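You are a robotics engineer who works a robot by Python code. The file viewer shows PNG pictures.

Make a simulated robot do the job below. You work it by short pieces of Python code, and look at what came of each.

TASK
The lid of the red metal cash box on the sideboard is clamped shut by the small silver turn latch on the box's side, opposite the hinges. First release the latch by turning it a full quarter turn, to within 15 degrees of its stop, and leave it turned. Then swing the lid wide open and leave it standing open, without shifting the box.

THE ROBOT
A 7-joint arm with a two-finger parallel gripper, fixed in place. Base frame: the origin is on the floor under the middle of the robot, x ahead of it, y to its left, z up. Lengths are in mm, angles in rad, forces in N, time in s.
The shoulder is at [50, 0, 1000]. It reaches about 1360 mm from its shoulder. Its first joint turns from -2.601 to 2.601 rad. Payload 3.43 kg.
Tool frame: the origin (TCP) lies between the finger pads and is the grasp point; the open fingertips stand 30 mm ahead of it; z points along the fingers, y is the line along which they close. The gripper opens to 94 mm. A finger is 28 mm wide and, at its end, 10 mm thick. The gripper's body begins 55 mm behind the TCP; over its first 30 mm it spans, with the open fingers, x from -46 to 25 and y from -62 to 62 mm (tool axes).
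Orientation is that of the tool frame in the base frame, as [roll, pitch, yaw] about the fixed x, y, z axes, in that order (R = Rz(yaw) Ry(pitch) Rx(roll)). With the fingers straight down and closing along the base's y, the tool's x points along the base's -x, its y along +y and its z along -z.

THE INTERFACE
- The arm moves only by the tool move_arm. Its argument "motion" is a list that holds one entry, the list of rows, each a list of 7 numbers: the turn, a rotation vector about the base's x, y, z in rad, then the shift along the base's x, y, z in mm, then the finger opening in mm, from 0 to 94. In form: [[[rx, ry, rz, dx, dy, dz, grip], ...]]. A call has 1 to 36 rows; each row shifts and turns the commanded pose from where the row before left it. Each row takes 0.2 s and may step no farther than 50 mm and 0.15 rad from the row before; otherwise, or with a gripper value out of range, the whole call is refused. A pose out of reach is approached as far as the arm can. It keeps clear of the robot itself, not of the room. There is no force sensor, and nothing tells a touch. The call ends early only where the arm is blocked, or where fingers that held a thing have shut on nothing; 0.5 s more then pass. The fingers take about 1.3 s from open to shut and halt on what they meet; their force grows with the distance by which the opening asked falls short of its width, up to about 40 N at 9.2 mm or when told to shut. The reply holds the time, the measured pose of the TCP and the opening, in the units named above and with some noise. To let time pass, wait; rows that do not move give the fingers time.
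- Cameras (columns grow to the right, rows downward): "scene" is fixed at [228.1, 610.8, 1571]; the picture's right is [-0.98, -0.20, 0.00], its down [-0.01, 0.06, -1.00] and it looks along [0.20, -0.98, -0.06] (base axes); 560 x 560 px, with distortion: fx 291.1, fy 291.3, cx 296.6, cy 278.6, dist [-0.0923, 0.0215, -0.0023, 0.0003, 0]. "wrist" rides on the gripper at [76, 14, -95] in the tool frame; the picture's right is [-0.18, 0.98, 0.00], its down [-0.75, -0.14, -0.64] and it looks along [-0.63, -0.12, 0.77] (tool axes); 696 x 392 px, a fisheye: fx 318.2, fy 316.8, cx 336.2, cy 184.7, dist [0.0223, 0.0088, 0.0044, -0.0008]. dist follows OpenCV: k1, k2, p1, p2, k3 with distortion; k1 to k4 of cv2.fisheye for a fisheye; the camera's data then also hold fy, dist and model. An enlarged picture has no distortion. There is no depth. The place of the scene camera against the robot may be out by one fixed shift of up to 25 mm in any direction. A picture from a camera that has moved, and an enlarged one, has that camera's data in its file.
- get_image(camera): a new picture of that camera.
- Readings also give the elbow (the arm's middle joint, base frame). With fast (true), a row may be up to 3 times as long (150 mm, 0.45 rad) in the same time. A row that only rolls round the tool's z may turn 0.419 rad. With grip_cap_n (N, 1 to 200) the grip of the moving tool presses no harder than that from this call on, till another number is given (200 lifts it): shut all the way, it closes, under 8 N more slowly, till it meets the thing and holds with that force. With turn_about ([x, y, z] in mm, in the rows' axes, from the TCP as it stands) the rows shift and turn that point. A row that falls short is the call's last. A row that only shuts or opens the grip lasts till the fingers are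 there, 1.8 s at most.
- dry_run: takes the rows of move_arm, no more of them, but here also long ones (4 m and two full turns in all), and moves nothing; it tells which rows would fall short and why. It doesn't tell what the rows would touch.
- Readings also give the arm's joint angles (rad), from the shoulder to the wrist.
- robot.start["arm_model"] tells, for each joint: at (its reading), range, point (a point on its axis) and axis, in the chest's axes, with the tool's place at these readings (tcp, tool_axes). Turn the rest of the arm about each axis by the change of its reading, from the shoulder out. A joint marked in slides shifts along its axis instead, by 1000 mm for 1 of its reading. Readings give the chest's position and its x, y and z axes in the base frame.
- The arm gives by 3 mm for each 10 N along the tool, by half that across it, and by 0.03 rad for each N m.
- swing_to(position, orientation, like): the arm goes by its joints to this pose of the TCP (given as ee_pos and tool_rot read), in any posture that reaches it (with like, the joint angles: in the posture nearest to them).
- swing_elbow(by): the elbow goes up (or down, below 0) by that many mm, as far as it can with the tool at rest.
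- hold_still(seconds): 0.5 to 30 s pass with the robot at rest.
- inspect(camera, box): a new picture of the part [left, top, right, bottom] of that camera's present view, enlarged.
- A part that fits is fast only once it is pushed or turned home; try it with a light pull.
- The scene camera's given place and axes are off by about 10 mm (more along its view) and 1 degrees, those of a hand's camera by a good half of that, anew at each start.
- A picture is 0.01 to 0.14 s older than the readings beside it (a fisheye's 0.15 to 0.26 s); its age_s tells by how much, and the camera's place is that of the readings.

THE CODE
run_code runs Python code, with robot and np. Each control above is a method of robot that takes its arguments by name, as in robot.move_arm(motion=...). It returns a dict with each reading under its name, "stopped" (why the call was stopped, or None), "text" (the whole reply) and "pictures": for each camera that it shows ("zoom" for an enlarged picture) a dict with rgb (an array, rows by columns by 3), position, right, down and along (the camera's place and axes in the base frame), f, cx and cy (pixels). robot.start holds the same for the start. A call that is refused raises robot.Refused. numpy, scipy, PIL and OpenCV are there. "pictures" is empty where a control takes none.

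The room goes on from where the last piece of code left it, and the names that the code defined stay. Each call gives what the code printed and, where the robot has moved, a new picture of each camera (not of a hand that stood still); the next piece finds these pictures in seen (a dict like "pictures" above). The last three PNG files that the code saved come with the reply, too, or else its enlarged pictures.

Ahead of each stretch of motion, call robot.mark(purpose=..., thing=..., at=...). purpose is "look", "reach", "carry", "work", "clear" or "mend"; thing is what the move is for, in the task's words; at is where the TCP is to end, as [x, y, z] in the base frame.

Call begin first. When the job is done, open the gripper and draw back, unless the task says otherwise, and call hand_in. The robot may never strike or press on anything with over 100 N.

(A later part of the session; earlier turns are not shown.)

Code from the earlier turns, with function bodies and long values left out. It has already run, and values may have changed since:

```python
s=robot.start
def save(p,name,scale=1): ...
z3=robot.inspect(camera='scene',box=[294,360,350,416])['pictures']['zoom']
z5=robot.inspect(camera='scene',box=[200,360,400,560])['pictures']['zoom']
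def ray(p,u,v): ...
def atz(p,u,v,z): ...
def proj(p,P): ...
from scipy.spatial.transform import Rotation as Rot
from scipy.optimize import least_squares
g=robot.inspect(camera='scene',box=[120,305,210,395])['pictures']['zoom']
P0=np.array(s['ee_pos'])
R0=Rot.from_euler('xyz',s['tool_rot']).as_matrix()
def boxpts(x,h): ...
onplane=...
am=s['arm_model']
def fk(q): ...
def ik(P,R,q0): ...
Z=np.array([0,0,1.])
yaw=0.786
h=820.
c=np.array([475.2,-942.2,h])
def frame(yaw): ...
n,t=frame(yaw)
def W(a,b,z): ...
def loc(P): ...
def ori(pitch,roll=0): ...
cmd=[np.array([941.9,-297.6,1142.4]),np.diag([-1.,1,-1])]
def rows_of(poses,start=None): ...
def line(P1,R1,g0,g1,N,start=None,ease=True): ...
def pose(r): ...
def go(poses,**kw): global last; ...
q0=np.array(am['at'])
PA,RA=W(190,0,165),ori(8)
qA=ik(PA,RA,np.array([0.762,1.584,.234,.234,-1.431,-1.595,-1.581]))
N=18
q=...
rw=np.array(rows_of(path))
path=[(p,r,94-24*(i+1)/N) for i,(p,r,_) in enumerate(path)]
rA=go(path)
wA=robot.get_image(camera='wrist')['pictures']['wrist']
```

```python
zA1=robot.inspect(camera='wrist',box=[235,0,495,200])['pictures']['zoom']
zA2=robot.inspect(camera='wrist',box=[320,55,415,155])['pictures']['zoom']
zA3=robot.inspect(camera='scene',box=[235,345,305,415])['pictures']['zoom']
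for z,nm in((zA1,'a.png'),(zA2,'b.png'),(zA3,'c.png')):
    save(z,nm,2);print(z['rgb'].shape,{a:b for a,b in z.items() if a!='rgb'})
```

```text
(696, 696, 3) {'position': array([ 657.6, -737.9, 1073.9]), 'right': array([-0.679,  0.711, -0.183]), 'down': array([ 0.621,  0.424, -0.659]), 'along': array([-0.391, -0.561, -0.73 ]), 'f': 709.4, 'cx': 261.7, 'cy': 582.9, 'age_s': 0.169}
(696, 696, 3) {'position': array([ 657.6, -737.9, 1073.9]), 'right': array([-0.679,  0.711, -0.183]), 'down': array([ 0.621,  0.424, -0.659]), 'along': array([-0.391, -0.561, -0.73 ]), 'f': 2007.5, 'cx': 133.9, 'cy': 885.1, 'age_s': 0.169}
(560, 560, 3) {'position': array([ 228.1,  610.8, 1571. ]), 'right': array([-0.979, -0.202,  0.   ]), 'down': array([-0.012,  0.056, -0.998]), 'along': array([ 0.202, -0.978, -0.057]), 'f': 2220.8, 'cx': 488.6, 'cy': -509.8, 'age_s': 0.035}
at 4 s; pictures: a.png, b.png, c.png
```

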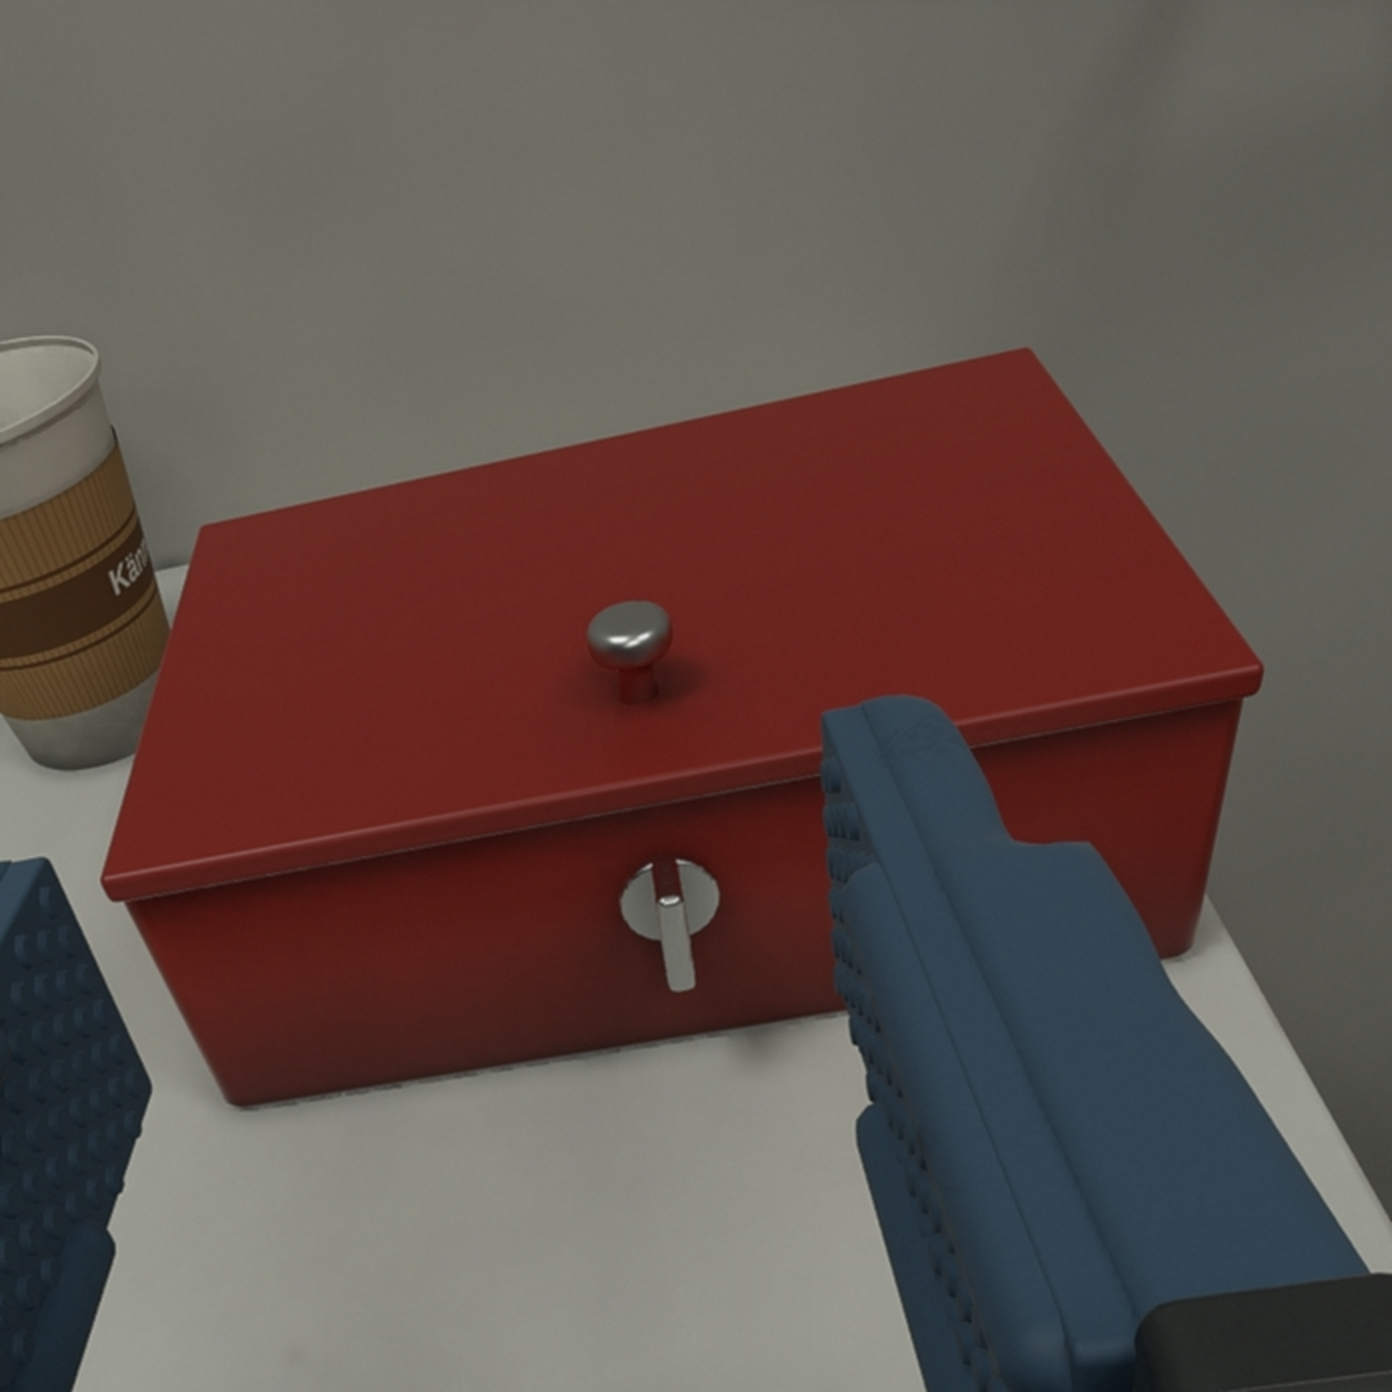

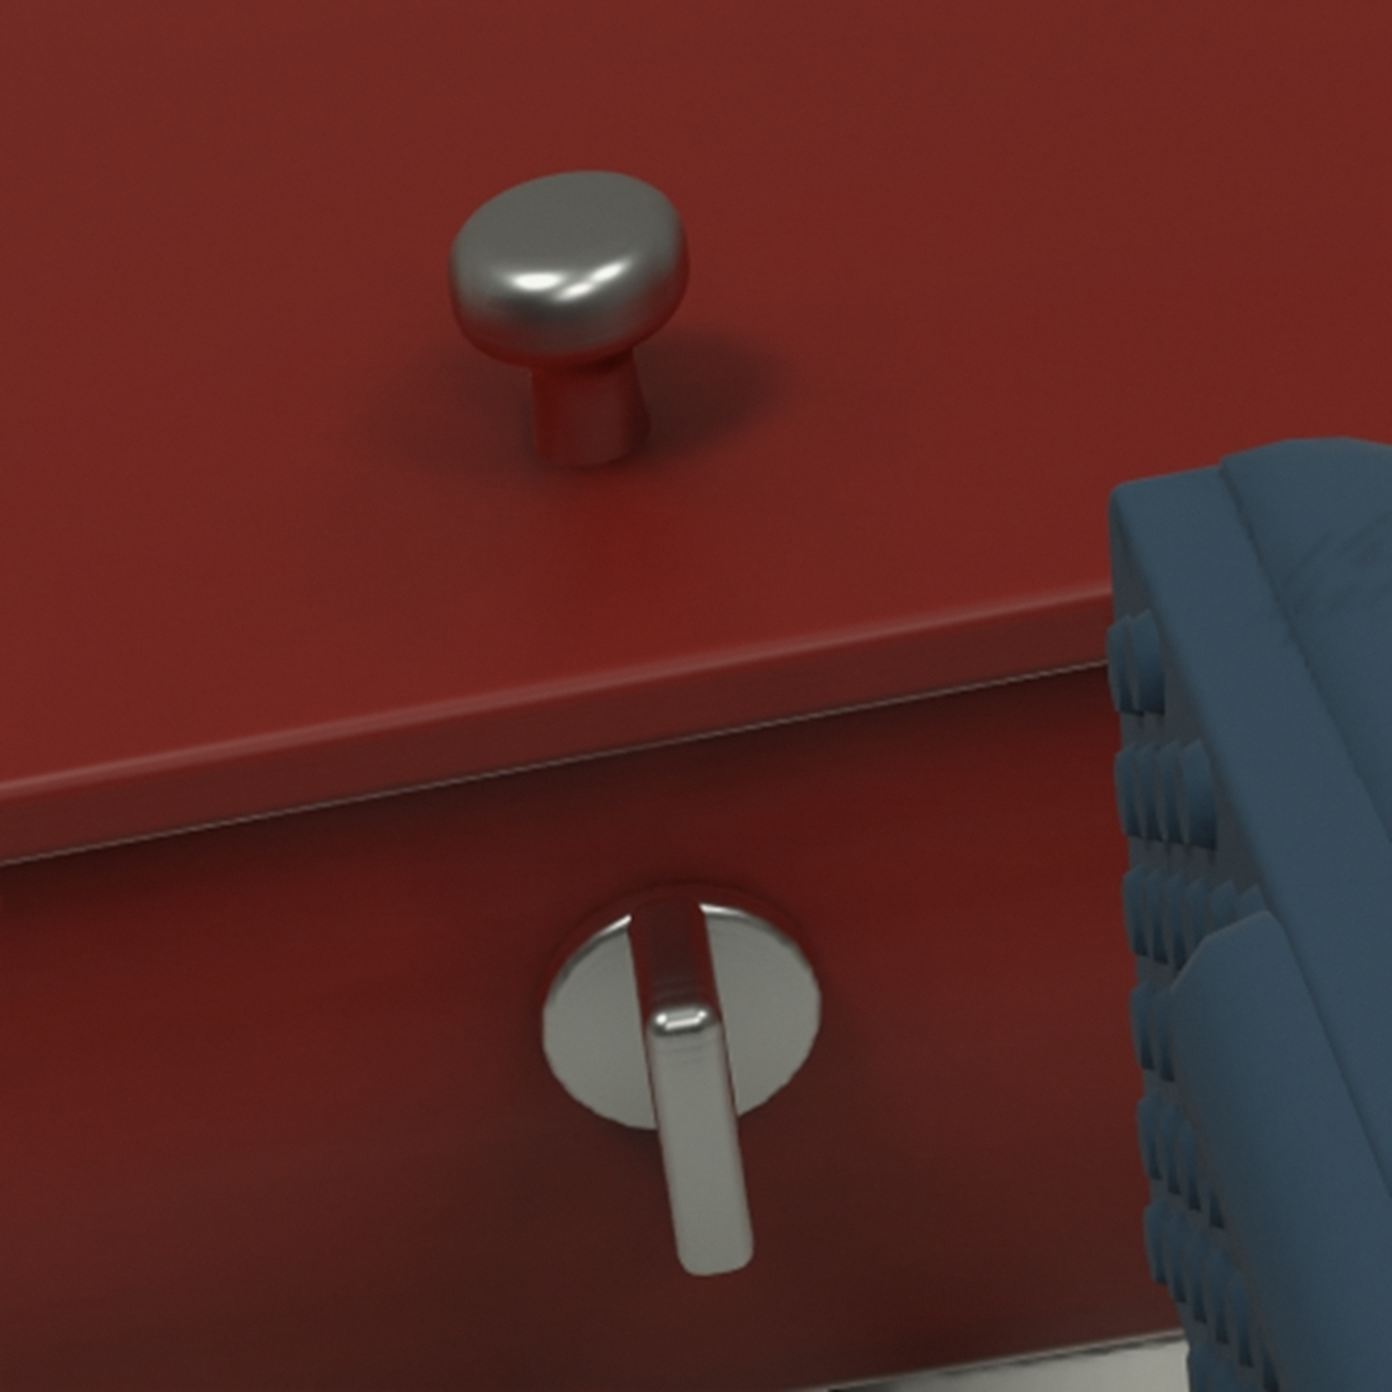

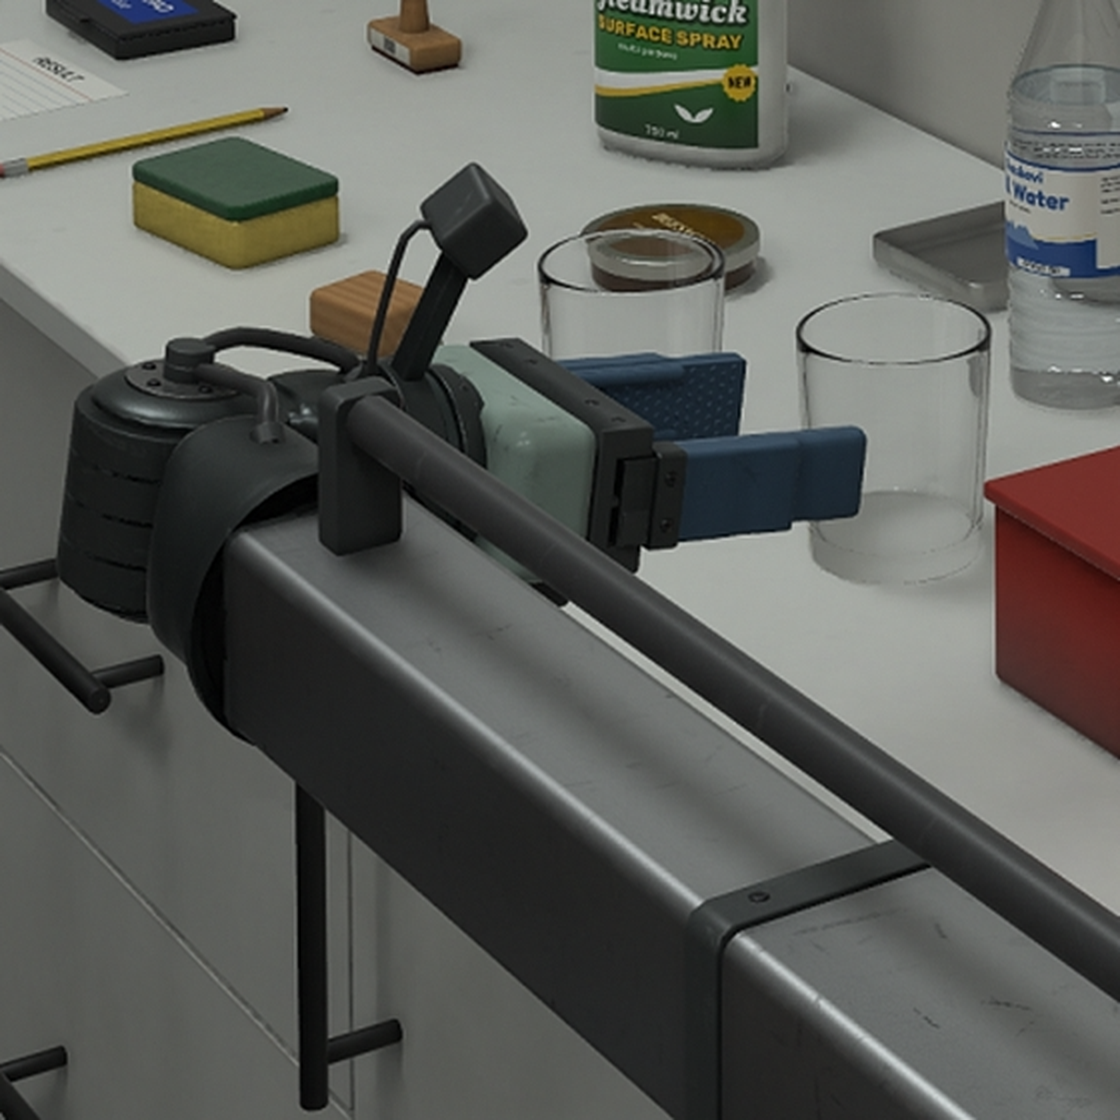

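```python
PAm,RAm=pose(rA)
names=['cx','cy','h','yaw','L','W','H','ov','lz','ltip','lhalf','ldisc','kn','kz','fw']
x0=np.array([475,-942,820,0.786,237,170,77,2,45,19,13,3,-29,92,12.5]+[0]*12)
def model(x):
    d=dict(zip(names,x));n_,t_=frame(d['yaw']);c_=np.array([d['cx'],d['cy'],d['h']])
    w=lambda a,b,z:c_+n_*a+t_*b+Z*z
    L,Wd,H,ov=d['L']/2,d['W'],d['H'],d['ov']
    return dict(bl=w(0,-L,0),br=w(0,L,0),bbr=w(-Wd,L,0),tl=w(ov,-L-ov,H),tr=w(ov,L+ov,H),tbr=w(-Wd-ov,L+ov,H),tbl=w(-Wd-ov,-L-ov,H),
      wt=w(d['ltip'],0,d['lz']+d['lhalf']),wb=w(d['ltip'],0,d['lz']-d['lhalf']),disc=w(d['ldisc'],0,d['lz']),wr=w(d['ldisc'],0,d['lz']+d['lhalf']),kh=w(d['kn'],0,d['kz']),kb=w(d['kn'],0,H))
def corr(p,x,Rt=None):
    q=dict(p)
    if Rt is None: dp=x[15:18];dR=Rot.from_rotvec(x[18:21]).as_matrix()
    else: dp=Rt@x[21:24];dR=Rot.from_rotvec(Rt@x[24:27]).as_matrix()
    q['position']=p['position']+dp
    for k in('right','down','along'):q[k]=dR@p[k]
    return q
O=[]
def add(p,Rt,d,sig,Pt=None,Rp=None):
    for k,uv in d.items():O.append((p,Rt,k,(np.array(uv)-0.5)/2,sig,Pt,Rp))
add(z3,None,dict(bl=(88,553),br=(572,875),bbr=(1027,712),tl=(73,312),tr=(563,604),tbr=(1035,455),tbl=(527,193),wt=(257,523),wb=(259,613),wr=(300,511),kh=(393,372),kb=(393,418)),1.5)
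add(zA1,RAm,dict(bl=(230,1108),br=(1194,955),tl=(100,880),tr=(1265,665),tbr=(1030,345),tbl=(202,526)),1.5)
add(zA2,RAm,dict(wt=(683,1015),wb=(717,1277),disc=(682,1015),wr=(666,900),kh=(569,268),kb=(592,428)),2.5)
add(zA1,RAm,{(1,35,30):(822,711),(1,-35,30):(48,857),(-1,-35,30):(152,1088)},3,PAm,RAm)
add(zA3,None,{(1,-35,30):(746,358),(1,45,30):(867,432),(-1,45,30):(861,516)},2,PAm,RAm)
add(g,None,{(1,-47,30):(645,875),(-1,-47,30):(568,868),(-1,57,30):(342,1006),(1,57,30):(425,1013)},2,P0,R0)
def res(x,show=False):
    m=model(x);r=[]
    for p,Rt,k,uv,sig,Pt,Rp in O:
        P=m[k] if isinstance(k,str) else Pt+Rp@np.array([k[0]*x[14],k[1],k[2]])
        e=proj(corr(p,x,Rt),P)-uv;r+=list(e/sig)
        if show:print(k,e)
    return np.r_[r,x[15:18]/15,x[18:21]/0.015,x[21:24]/4,x[24:27]/0.009]
F=least_squares(res,x0,x_scale='jac');X=F.x;sd=np.sqrt(np.diag(np.linalg.inv(F.jac.T@F.jac)))
for a,b,e in zip(names,X,sd):print(a,round(b,3),round(e,3))
print(X[15:]);res(X,True)
cs=corr(zA3,X)
for uv in((565,603),(535,588)):
    P=onplane(cs,uv[0]/2,uv[1]/2,PAm+RAm@[-46,0,0],RAm[:,0]);print(RAm.T@(P-PAm))
```

```text
cx 468.793 0.796
cy -915.568 1.36
h 820.264 1.178
yaw 0.779 0.005
L 235.891 1.049
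W 168.209 0.921
H 75.917 0.54
ov 1.889 0.376
lz 44.65 0.672
ltip 18.887 0.73
lhalf 12.632 0.275
ldisc 3.688 0.797
kn -30.392 0.71
kz 89.989 0.687
fw 13.817 0.344
[ -1.772   9.81   -4.332   0.003  -0.003  -0.003 -10.466   6.025   6.594
  -0.006  -0.01    0.011]
bl [-0.868 -0.046]
br [-3.086 -1.218]
bbr [-0.065 -0.422]
tl [ 1.921 -1.077]
tr [ 1.076 -0.251]
tbr [ 1.548 -0.552]
tbl [-2.301 -0.249]
wt [0.184 0.968]
wb [-0.745 -0.983]
wr [0.301 0.589]
kh [1.455 1.081]
kb [1.458 1.737]
bl [0.158 0.934]
br [-1.074  0.784]
tl [-0.345 -1.037]
tr [ 0.097 -0.517]
tbr [ 0.66  -0.045]
tbl [-0.768 -1.149]
wt [-0.533  0.93 ]
wb [ 1.587 -1.592]
disc [0.32  4.351]
wr [-1.495 -4.073]
kh [ 0.097 -0.834]
kb [1.097 3.041]
(1, 35, 30) [-3.11  -0.999]
(1, -35, 30) [ 1.446 -0.781]
(-1, -35, 30) [3.325 0.946]
(1, -35, 30) [-0.306  0.884]
(1, 45, 30) [0.398 0.47 ]
(-1, 45, 30) [-1.208 -0.255]
(1, -47, 30) [-1.824  0.117]
(-1, -47, 30) [0.101 0.46 ]
(-1, 57, 30) [ 1.348 -0.465]
(1, 57, 30) [-0.505 -0.117]
[-46.     11.268 -59.397]
[-46.     -3.802 -62.534]
at 4 s; pictures: none, as the robot has not moved
```

```python
c=X[:3].copy();yaw=X[3];n,t=frame(yaw)
PB,RB=W(78,0,66),ori(10)
robot.mark(purpose='reach',thing='silver turn latch',at=[float(a) for a in PB])
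rB=go(line(PB,RB,70,30,8));PBm,RBm=pose(rB)
wB=robot.get_image(camera='wrist')['pictures']['wrist']
zB1=robot.inspect(camera='wrist',box=[260,10,420,170])['pictures']['zoom']
zB3=robot.inspect(camera='scene',box=[272,362,322,412])['pictures']['zoom']
save(wB,'a.png',2);save(zB1,'b.png',2);save(zB3,'c.png',2)
```

```text
time: 6.2
ee_pos: [523.3, -862.2, 886.5]
tool_rot: [-3.12, -1.4, -2.38]
gripper_width: 29.5
joint angles: [0.866, 1.487, 0.201, 0.251, -1.407, -1.484, -1.497]
elbow: [597.6, -642.0, 928.6]
joints allow a turn about the tool's z of: [4.363, -1.396]
chest position: [0.6, -0.6, 999.2]
chest axes: [[1.0, 0.0, 0.0], [0.0, 1.0, 0.0], [0.0, 0.0, 1.0]]
stopped None err [-0.975 -1.457  0.236] rot err (tool) [0.004 0.004 0.003]
at 6 s; pictures: scene, wrist, a.png, b.png, c.png
```

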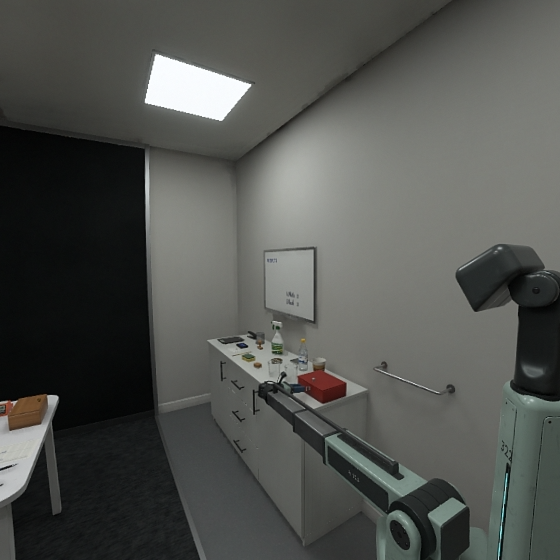

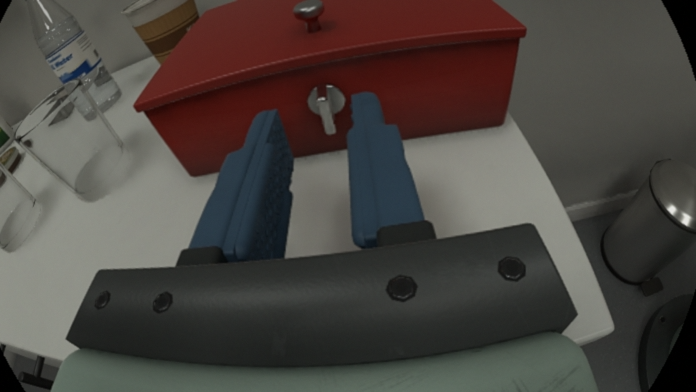

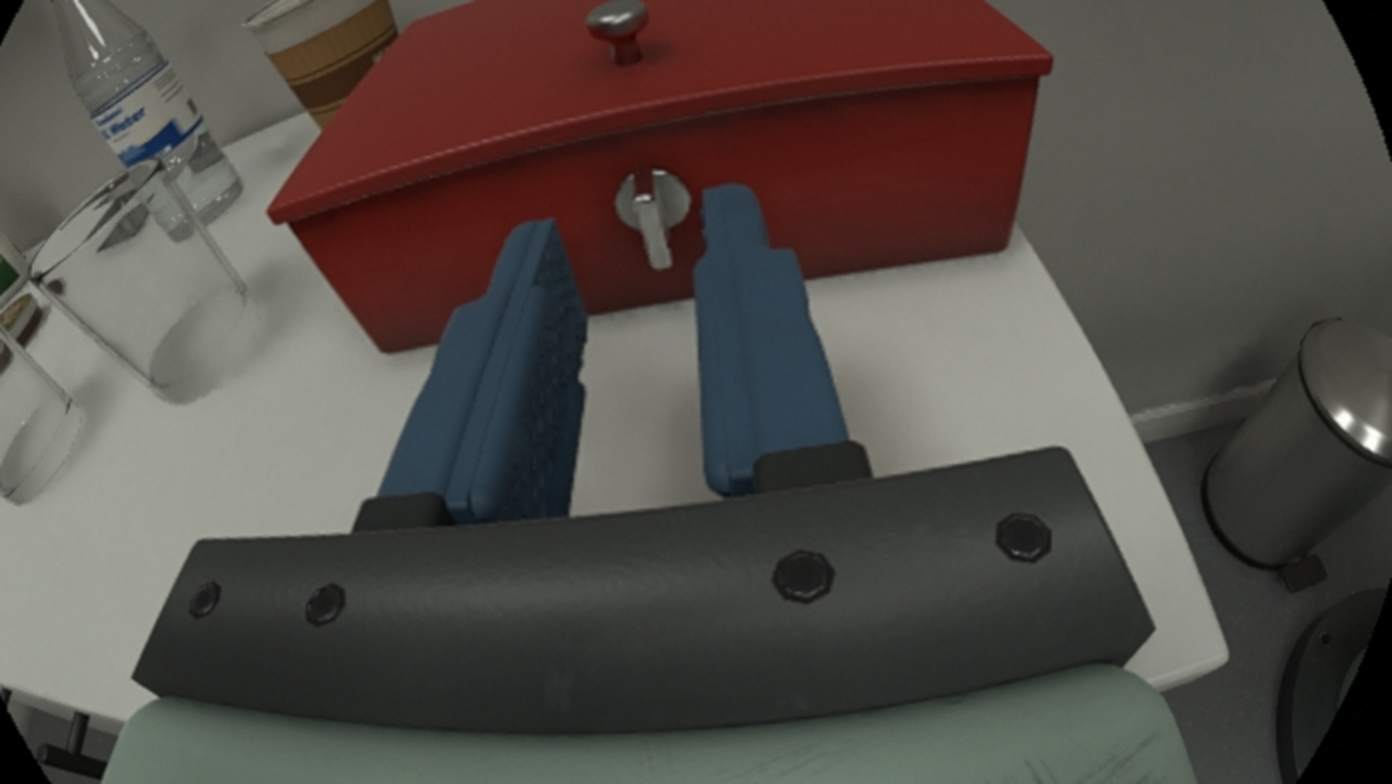

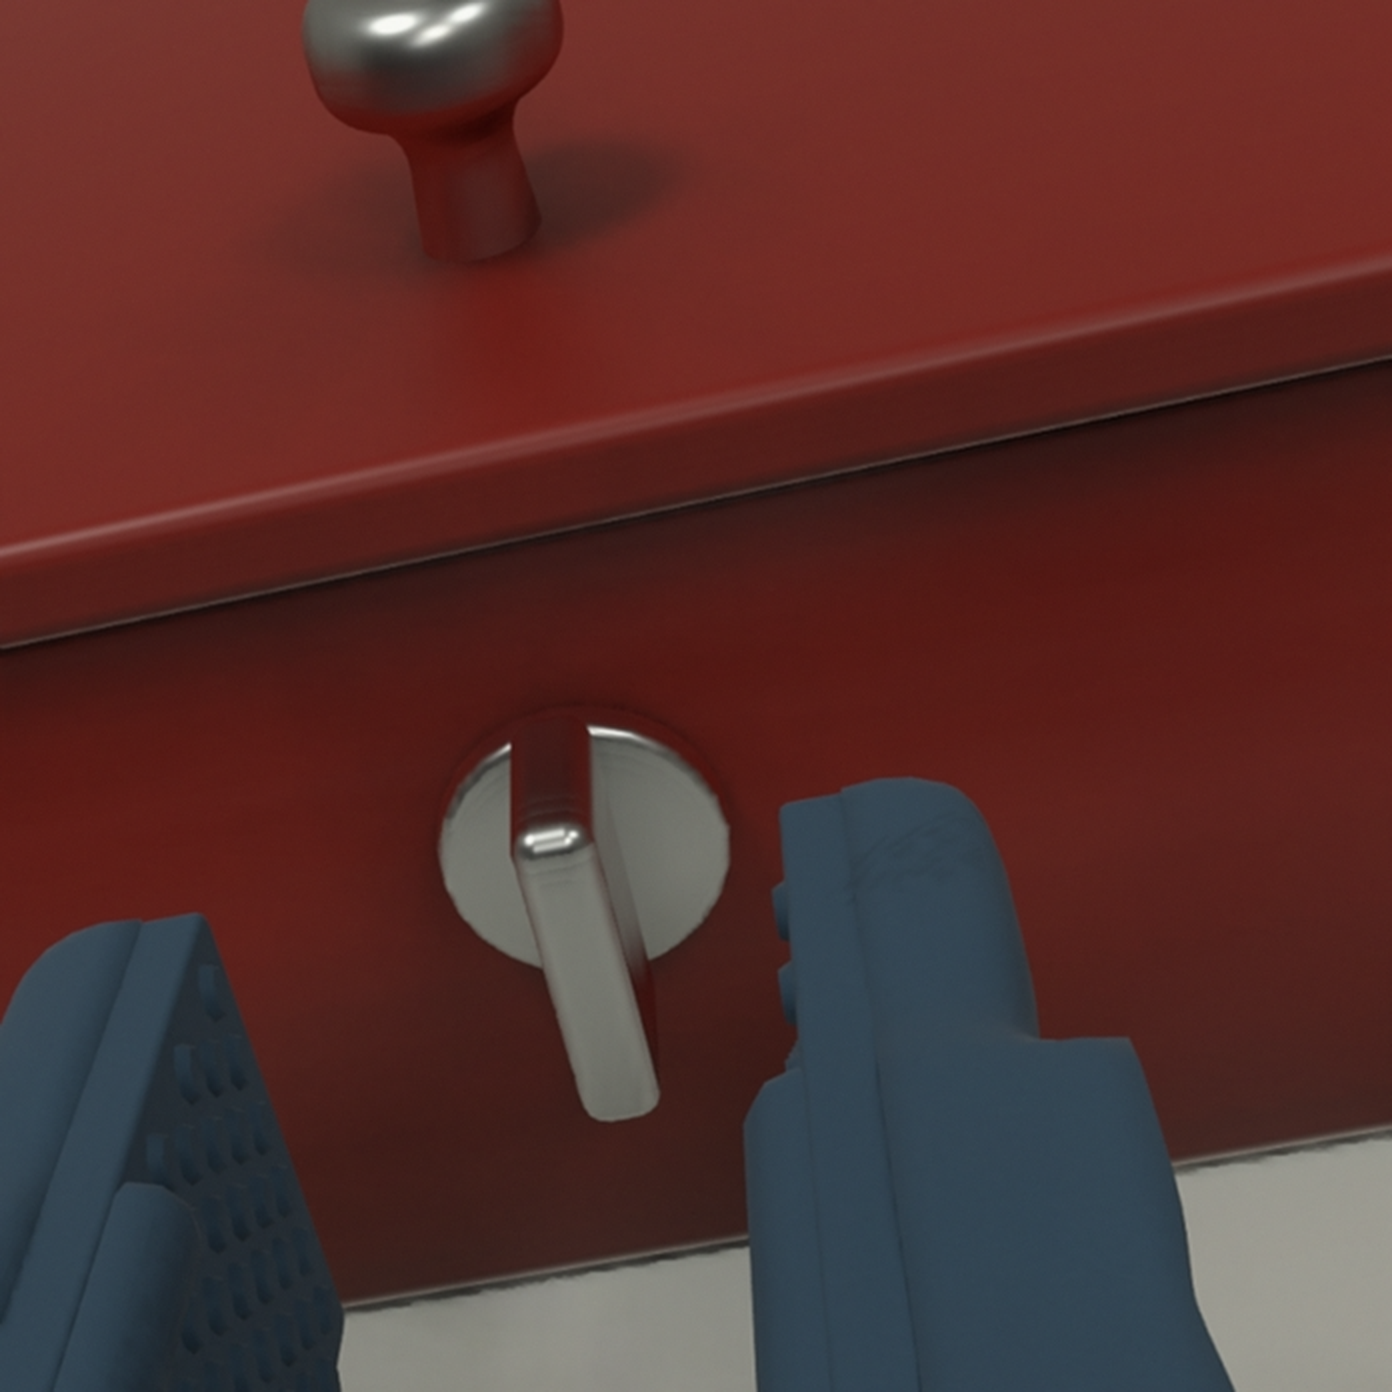

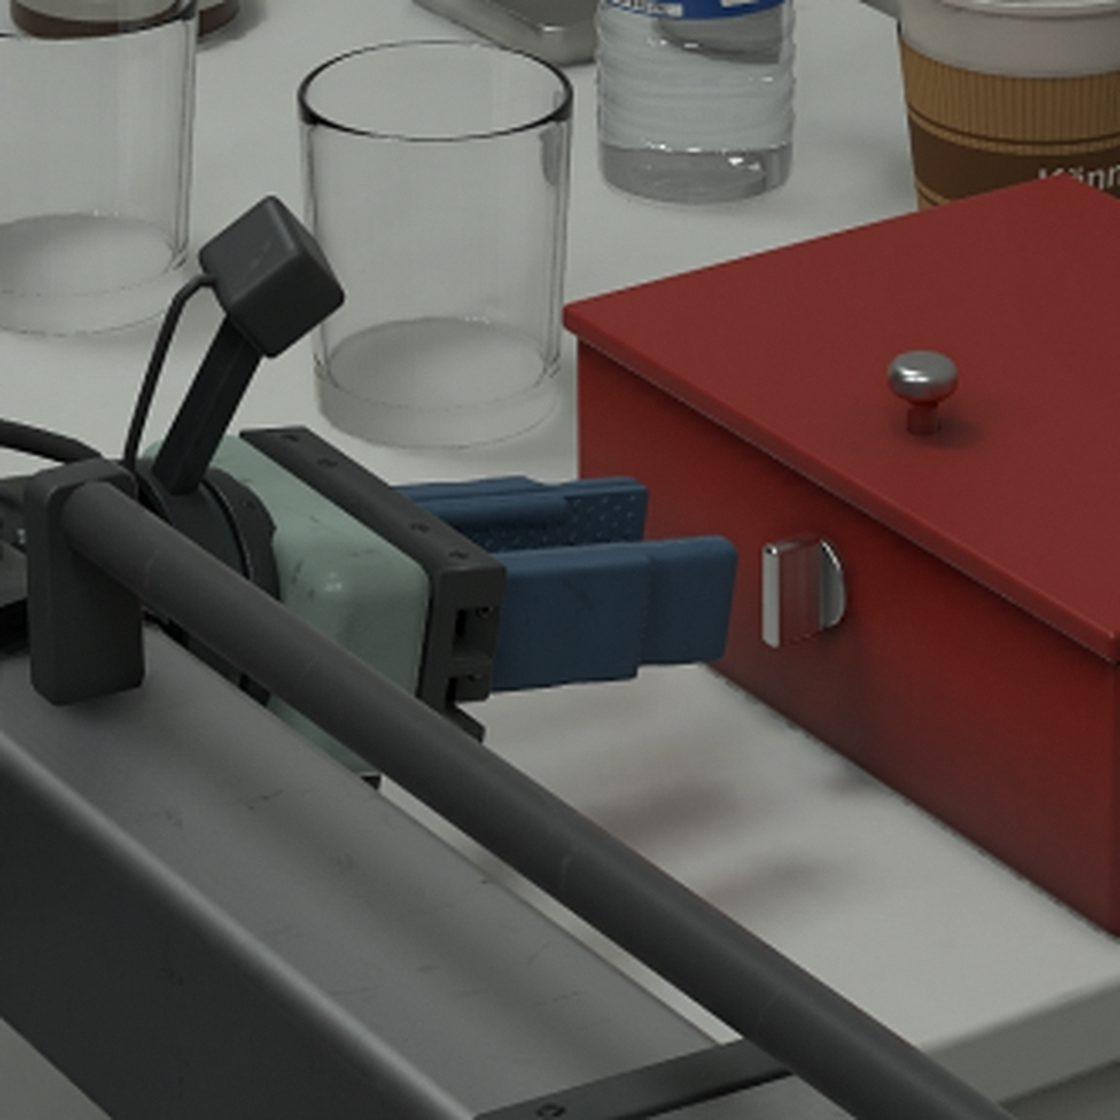

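```python
O=[o for o in O if o[2]!='wr']
add(wB,RBm,dict(bl=(384,354),br=(1008,252),tl=(266,211),tr=(1054,55),kh=(618,19)),0.8)
add(zB1,RBm,dict(wt=(551,834),wb=(623,1122),disc=(585,848),kb=(480,226)),2.5)
add(zB1,RBm,{(1,15,30):(780,803),(1,-15,30):(204,912),(-1,-15,30):(345,1322)},3,PBm,RBm)
add(zB3,None,{(1,-15,30):(649,487),(1,25,30):(740,543),(-1,25,30):(727,659)},2,PBm,RBm)
add(zB3,None,dict(wt=(769,547),wb=(770,648),kh=(922,376),tl=(562,309)),1.5)
def res(x,show=False):
    m=model(x);r=[]
    for p,Rt,k,uv,sig,Pt,Rp in O:
        P=m[k] if isinstance(k,str) else Pt+Rp@np.array([k[0]*x[14],k[1]+np.sign(k[1])*x[27],k[2]+x[28]])
        e=proj(corr(p,x,Rt),P)-uv;r+=list(e/sig)
        if show:print(k,e)
    return np.r_[r,x[15:18]/15,x[18:21]/0.015,x[21:24]/4,x[24:27]/0.009,(x[27]-0.5)/0.5,x[28]/1.0]
F=least_squares(res,np.r_[X[:27],0,0],x_scale='jac');X=F.x;sd=np.sqrt(np.diag(np.linalg.inv(F.jac.T@F.jac)))
for a,b,e in zip(names,X,sd):print(a,round(b,3),round(e,3))
print(X[15:]);res(X,True)
print('shift',loc(X[:3]))
c=X[:3].copy();yaw=X[3];n,t=frame(yaw)
cw=corr(wB,X,RBm)
print('table corner',loc(atz(cw,1228/2,652/2,c[2])),loc(atz(cw,60/2,700/2,c[2])),'glass',loc(atz(cw,208/2,340/2,c[2])),'wall',loc(atz(cw,270/2,128/2,c[2])),loc(atz(corr(z5,X),902/2,155/2,c[2])))
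print('tcp',loc(PBm))
cz=corr(zB1,X,RBm)
print('wing thick',loc(onplane(cz,515/2,850/2,W(19,0,0),n)),loc(onplane(cz,594/2,838/2,W(19,0,0),n)))
print('disc',loc(onplane(cz,440/2,860/2,W(3,0,0),n)),loc(onplane(cz,730/2,835/2,W(3,0,0),n)))
print('knob',loc(onplane(cz,305/2,55/2,W(-30,0,0),n)),loc(onplane(cz,562/2,10/2,W(-30,0,0),n)))
```

```text
cx 468.265 0.773
cy -916.945 0.92
h 819.677 0.679
yaw 0.78 0.004
L 238.707 0.869
W 168.234 0.824
H 76.833 0.434
ov 2.094 0.269
lz 44.686 0.538
ltip 18.789 0.575
lhalf 13.141 0.209
ldisc 2.326 0.766
kn -30.759 0.558
kz 91.086 0.528
fw 14.313 0.213
[-14.763  15.859  -7.014  -0.     -0.008   0.002  -4.98    5.923   3.004
  -0.004  -0.017   0.011   1.331   0.281]
bl [-0.647  1.127]
br [-2.556 -0.51 ]
bbr [0.658 0.544]
tl [ 1.132 -0.976]
tr [ 0.824 -0.746]
tbr [ 2.074 -0.96 ]
tbl [-2.821 -0.071]
wt [0.16  1.119]
wb [-0.551  0.782]
kh [1.462 0.434]
kb [1.582 1.329]
bl [ 2.065 -1.026]
br [-3.484 -0.248]
tl [ 1.874 -0.982]
tr [-2.129  0.731]
tbr [1.248 0.391]
tbl [-0.163 -0.842]
wt [-0.875 -0.139]
wb [ 1.51  -1.417]
disc [-0.331 -0.134]
kh [0.589 0.814]
kb [1.467 3.676]
(1, 35, 30) [3.798 9.344]
(1, -35, 30) [10.928  8.091]
(-1, -35, 30) [11.406  7.125]
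(1, -35, 30) [-2.167  1.155]
(1, 45, 30) [-0.289  1.256]
(-1, 45, 30) [-1.869  1.914]
(1, -47, 30) [ 0.428 -0.195]
(-1, -47, 30) [1.539 0.203]
(-1, 57, 30) [ 0.25  -0.141]
(1, 57, 30) [-0.693  0.176]
bl [-1.289  0.789]
br [ 0.75  -0.346]
tl [-0.98  -0.007]
tr [ 0.823 -0.407]
kh [-0.17  -0.472]
wt [-2.398 -0.314]
wb [ 1.452 -0.337]
disc [-0.574  0.202]
kb [0.583 0.64 ]
(1, 15, 30) [-3.753 -5.465]
(1, -15, 30) [-5.422 -4.46 ]
(-1, -15, 30) [-3.644 -5.484]
(1, -15, 30) [-1.699 -2.9  ]
(1, 25, 30) [ 0.707 -0.702]
(-1, 25, 30) [-0.577 -0.924]
wt [-0.361  0.463]
wb [-0.534  0.35 ]
kh [1.324 0.014]
tl [ 0.445 -1.921]
shift [-1.343 -0.608 -0.587]
table corner [147.247 130.073   0.   ] [ 148.992 -252.637    0.   ] glass [ -37.436 -245.046    0.   ] wall [-313.096 -348.299    0.   ] [-325.044  135.006    0.   ]
tcp [77.626  0.236 66.823]
wing thick [19.    -2.322 57.094] [19.     3.105 56.846]
disc [  3.    -10.753  46.49 ] [ 3.    11.123 43.818]
knob [-30.     -9.102  90.924] [-30.      9.222  89.957]
at 6 s; pictures: none, as the robot has not moved
```

```python
def camM(p):return np.c_[p['right'],p['down'],p['along']]
for p,(P,R) in((s['pictures']['wrist'],(P0,R0)),(wA,(PAm,RAm)),(zA1,(PAm,RAm)),(wB,(PBm,RBm)),(zB1,(PBm,RBm))):
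    print(R.T@(p['position']-P),(R.T@camM(p)).T.ravel())
r=robot.get_image(camera='wrist');print(r['text'],r['pictures']['wrist']['position'],wB['position'])
# fingertips in raw pixel coords
for z,w,pts in((zA1,wA,((822,711),(48,857),(152,1088))),(zB1,wB,((780,803),(204,912),(345,1322)))):
    for u,v in pts:
        o,d=ray(z,(u-.5)/2,(v-.5)/2);print(proj(w,o+d*100)*2+.5, camM(z).T@d)
```

```text
[ 76.112  13.935 -94.84 ] [-0.182  0.983  0.001 -0.752 -0.138 -0.645 -0.634 -0.118  0.764]
[ 77.503  12.972 -94.963] [-0.184  0.983 -0.    -0.754 -0.142 -0.641 -0.63  -0.118  0.767]
[ 77.503  12.972 -94.963] [-0.184  0.983 -0.    -0.754 -0.142 -0.641 -0.63  -0.118  0.767]
[ 75.599  14.157 -96.234] [-0.183  0.983 -0.003 -0.754 -0.143 -0.642 -0.631 -0.115  0.767]
[ 75.599  14.157 -96.234] [-0.183  0.983 -0.003 -0.754 -0.143 -0.642 -0.631 -0.115  0.767]
taken [ 571.2 -794.1  977.3] [ 571.2 -794.1  977.3]
[800.974 175.124] [ 0.196 -0.3    0.934]
[469.124 238.04 ] [-0.311 -0.202  0.928]
[509.636 335.662] [-0.253 -0.053  0.966]
[703.143 190.325] [ 0.047 -0.279  0.959]
[555.258 218.671] [-0.182 -0.235  0.955]
[589.648 322.391] [-0.13  -0.075  0.989]
at 6 s; pictures: none, as the robot has not moved
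```

```python
Mc=np.c_[[-0.1835,0.983,0],[-0.7533,-0.1405,-0.6425],[-0.6316,-0.1179,0.7663]];Mc=Rot.from_matrix(Mc).as_matrix();pc=np.array([76,14,-95.])
def toolof(p):
    R=Rot.from_matrix(camM(p)@Mc.T).as_matrix();return p['position']-R@pc,R
TA,TB=toolof(wA),toolof(wB);print(TA[0],PAm,PA,TB[0],PBm,PB)
O2=[]
for p,Rt,k,uv,sig,Pt,Rp in O:
    if Pt is PAm:Pt,Rp=TA
    elif Pt is PBm:Pt,Rp=TB
    O2.append((p,Rt,k,uv,sig,Pt,Rp))
O=O2
F=least_squares(res,X,x_scale='jac');X=F.x;sd=np.sqrt(np.diag(np.linalg.inv(F.jac.T@F.jac)))
for a,b,e in zip(names,X,sd):print(a,round(b,3),round(e,3))
print(X[15:],'rms',np.sqrt(np.mean(F.fun**2)),np.abs(F.fun).max())
print('shift',loc(X[:3]))
c=X[:3].copy();yaw=X[3];n,t=frame(yaw);print('tcp',loc(TB[0]))
import itertools
body=np.array([(a,b,z) for a in(-25,25) for b in(-62,62) for z in(-55,-90)]+[(-46,b,z) for b in(-20,20) for z in(-55,-85)]+[(76+a,14+b,-100+z) for a in(-18,25) for b in(-20,20) for z in(-20,20)])
def tipc(op):return np.array([(a,b,30) for a in(-14,14) for b in(-op/2-10,-op/2,op/2,op/2+10)])
def latchpose(pit,ro,dn):
    R=ori(pit,ro);return W(dn,0,X[8])-R@[0,0,25],R
def pitf(ro):
    u=min(abs(ro)/50,1);return 10+11*np.sin(u*np.pi/2)-2*max(abs(ro)-70,0)/20
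for ro in range(0,91,10):
    pit=pitf(ro);P,R=latchpose(pit,ro,13+(pit-10)*0.15)
    print(ro,round(pit,1),'body clr',min(loc(P+R@b)[2] for b in body).round(1),'tip n',np.array([loc(P+R@b)[0] for b in tipc(6)]).round(1))
```

```text
[ 608.527 -807.296  985.735] [ 608.1 -806.3  984.1] [ 609.469 -807.769  985.   ] [ 523.792 -860.985  886.328] [ 523.3 -862.2  886.5] [ 524.275 -860.743  886.264]
cx 468.897 0.775
cy -916.029 0.918
h 820.094 0.678
yaw 0.78 0.004
L 238.665 0.868
W 168.005 0.823
H 76.81 0.433
ov 2.096 0.269
lz 44.684 0.537
ltip 18.794 0.574
lhalf 13.134 0.209
ldisc 2.345 0.765
kn -30.754 0.558
kz 91.051 0.527
fw 14.333 0.213
[-16.638  15.303  -6.927   0.     -0.01    0.003  -4.805   6.151   1.909
  -0.004  -0.017   0.011   1.352   0.004] rms 0.781056628589931 2.2867824242183965
shift [1.094 0.208 0.417]
tcp [77.737  0.539 66.234]
0 10.0 body clr 13.3 tip n [10.5 10.5 10.5 10.5  5.6  5.6  5.6  5.6]
10 13.4 body clr 15.8 tip n [11.3 11.7 12.  12.4  4.9  5.3  5.6  6. ]
20 16.5 body clr 19.3 tip n [11.6 12.6 13.2 14.2  4.2  5.2  5.7  6.7]
30 18.9 body clr 20.8 tip n [11.4 13.  14.  15.6  3.6  5.2  6.2  7.8]
40 20.5 body clr 17.4 tip n [10.7 13.  14.3 16.6  3.2  5.5  6.8  9.1]
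50 21.0 body clr 14.0 tip n [ 9.6 12.4 14.  16.8  3.2  5.9  7.6 10.3]
60 21.0 body clr 11.6 tip n [ 8.5 11.6 13.4 16.5  3.4  6.5  8.4 11.5]
70 21.0 body clr 11.0 tip n [ 7.3 10.7 12.7 16.1  3.9  7.3  9.3 12.6]
80 20.0 body clr 10.6 tip n [ 6.3  9.6 11.6 15.   4.6  8.  10.  13.3]
90 19.0 body clr 12.1 tip n [ 5.4  8.6 10.6 13.9  5.4  8.6 10.6 13.9]
at 6 s; pictures: none, as the robot has not moved
```

```python
def pitf(ro):
    u=min(abs(ro)/60,1);return 8+10*np.sin(u*np.pi/2)-1.5*max(abs(ro)-70,0)/20
def LP(ro):
    pit=pitf(ro);return latchpose(pit,ro,13+(pit-8)*0.14)
PC,RC=LP(0)
robot.mark(purpose='reach',thing='silver turn latch',at=[float(a) for a in PC])
rC=go(line(PC,RC,30,20,5)+[(PC,RC,0)],grip_cap_n=15)
def look(wbox=[250,30,410,190],sbox=[280,362,330,412]):
    a=robot.inspect(camera='wrist',box=wbox)['pictures']['zoom'];b=robot.inspect(camera='scene',box=sbox)['pictures']['zoom']
    save(a,'a.png');save(b,'b.png',2);return a,b
zC1,zC3=look();print(loc(toolof(zC1)[0]),loc(PC))
```

```text
time: 9.4
ee_pos: [495.4, -889.0, 869.6]
tool_rot: [-3.126, -1.429, -2.373]
gripper_width: 5.7
joint angles: [0.908, 1.463, 0.204, 0.253, -1.442, -1.436, -1.478]
elbow: [576.5, -672.5, 910.6]
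joints allow a turn about the tool's z of: [4.363, -1.396]
chest position: [0.6, -0.6, 999.2]
chest axes: [[1.0, 0.0, 0.0], [0.0, 1.0, 0.0], [0.0, 0.0, 1.0]]
stopped None err [-0.343  0.48   1.343] rot err (tool) [ 0.004 -0.002  0.002]
[36.46  -1.018 49.882] [37.757 -0.    48.163]
at 9 s; pictures: scene, wrist, a.png, b.png
```

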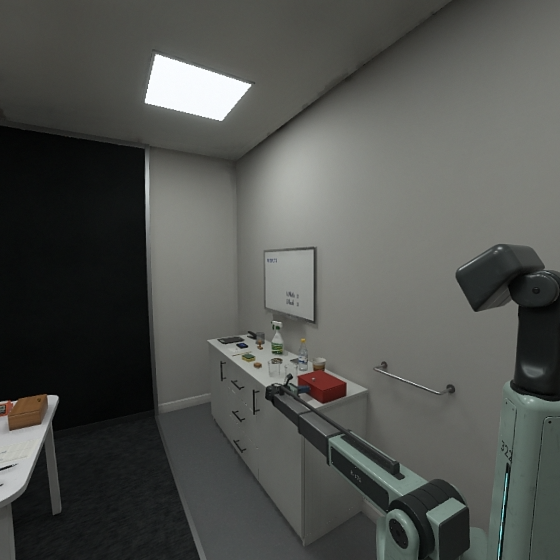

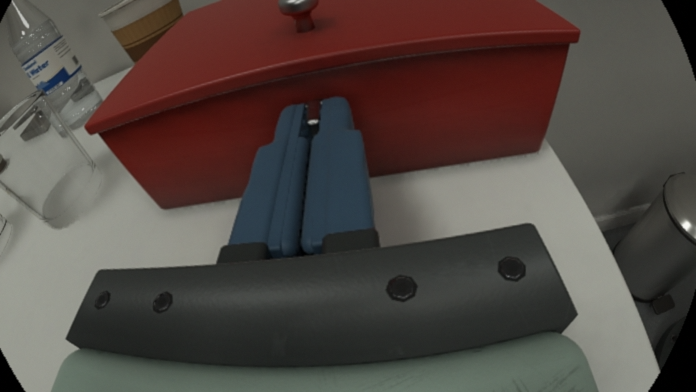

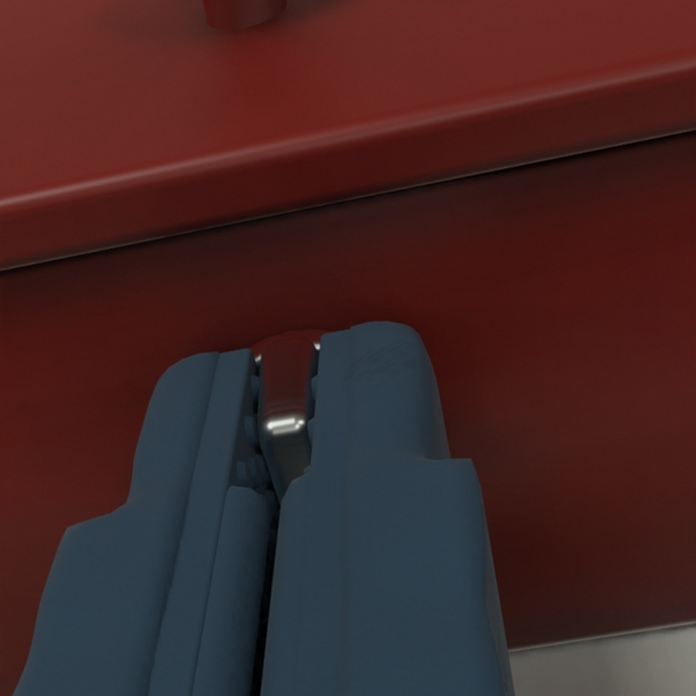

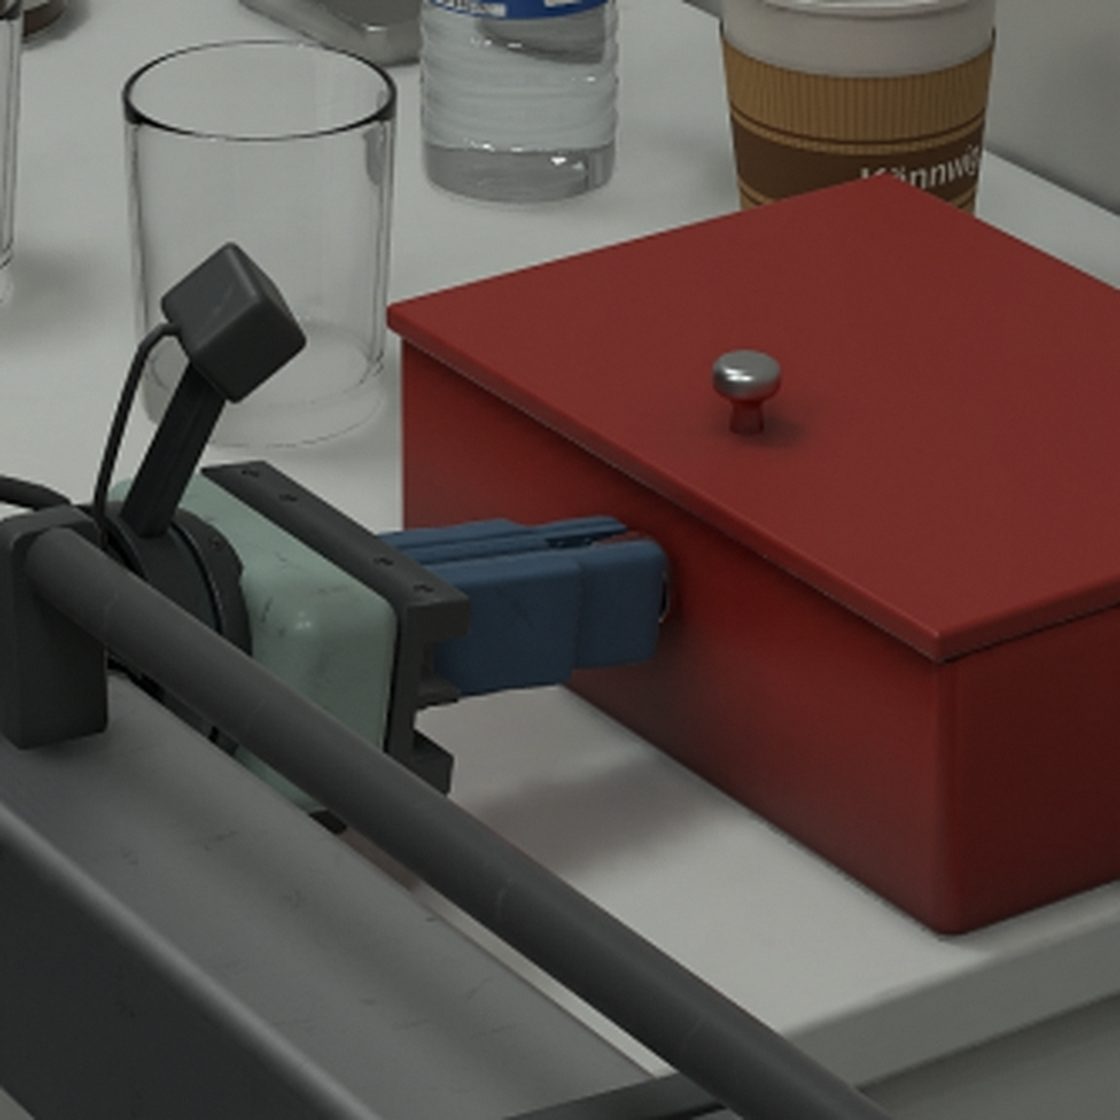

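```python
def LPo(ro):
    P,R=LP(ro);return P-Z*0.8*min(abs(ro)/12,1),R
robot.mark(purpose='work',thing='silver turn latch',at=[float(a) for a in LPo(90)[0]])
rD=go([(*LPo(ro),0) for ro in (4,8,12)])
zD1,zD3=look()
```

```text
time: 10.3
ee_pos: [495.3, -889.6, 869.9]
tool_rot: [-2.305, -1.294, 3.074]
gripper_width: 6.1
joint angles: [0.909, 1.473, 0.202, 0.253, -1.398, -1.426, -1.288]
elbow: [570.7, -675.1, 916.0]
joints allow a turn about the tool's z of: [4.189, -1.571]
chest position: [0.6, -0.6, 999.2]
chest axes: [[1.0, 0.0, 0.0], [0.0, 1.0, 0.0], [0.0, 0.0, 1.0]]
stopped None err [-0.592 -0.267  1.114] rot err (tool) [ 0.01   0.008 -0.003]
at 10 s; pictures: scene, wrist, a.png, b.png
```

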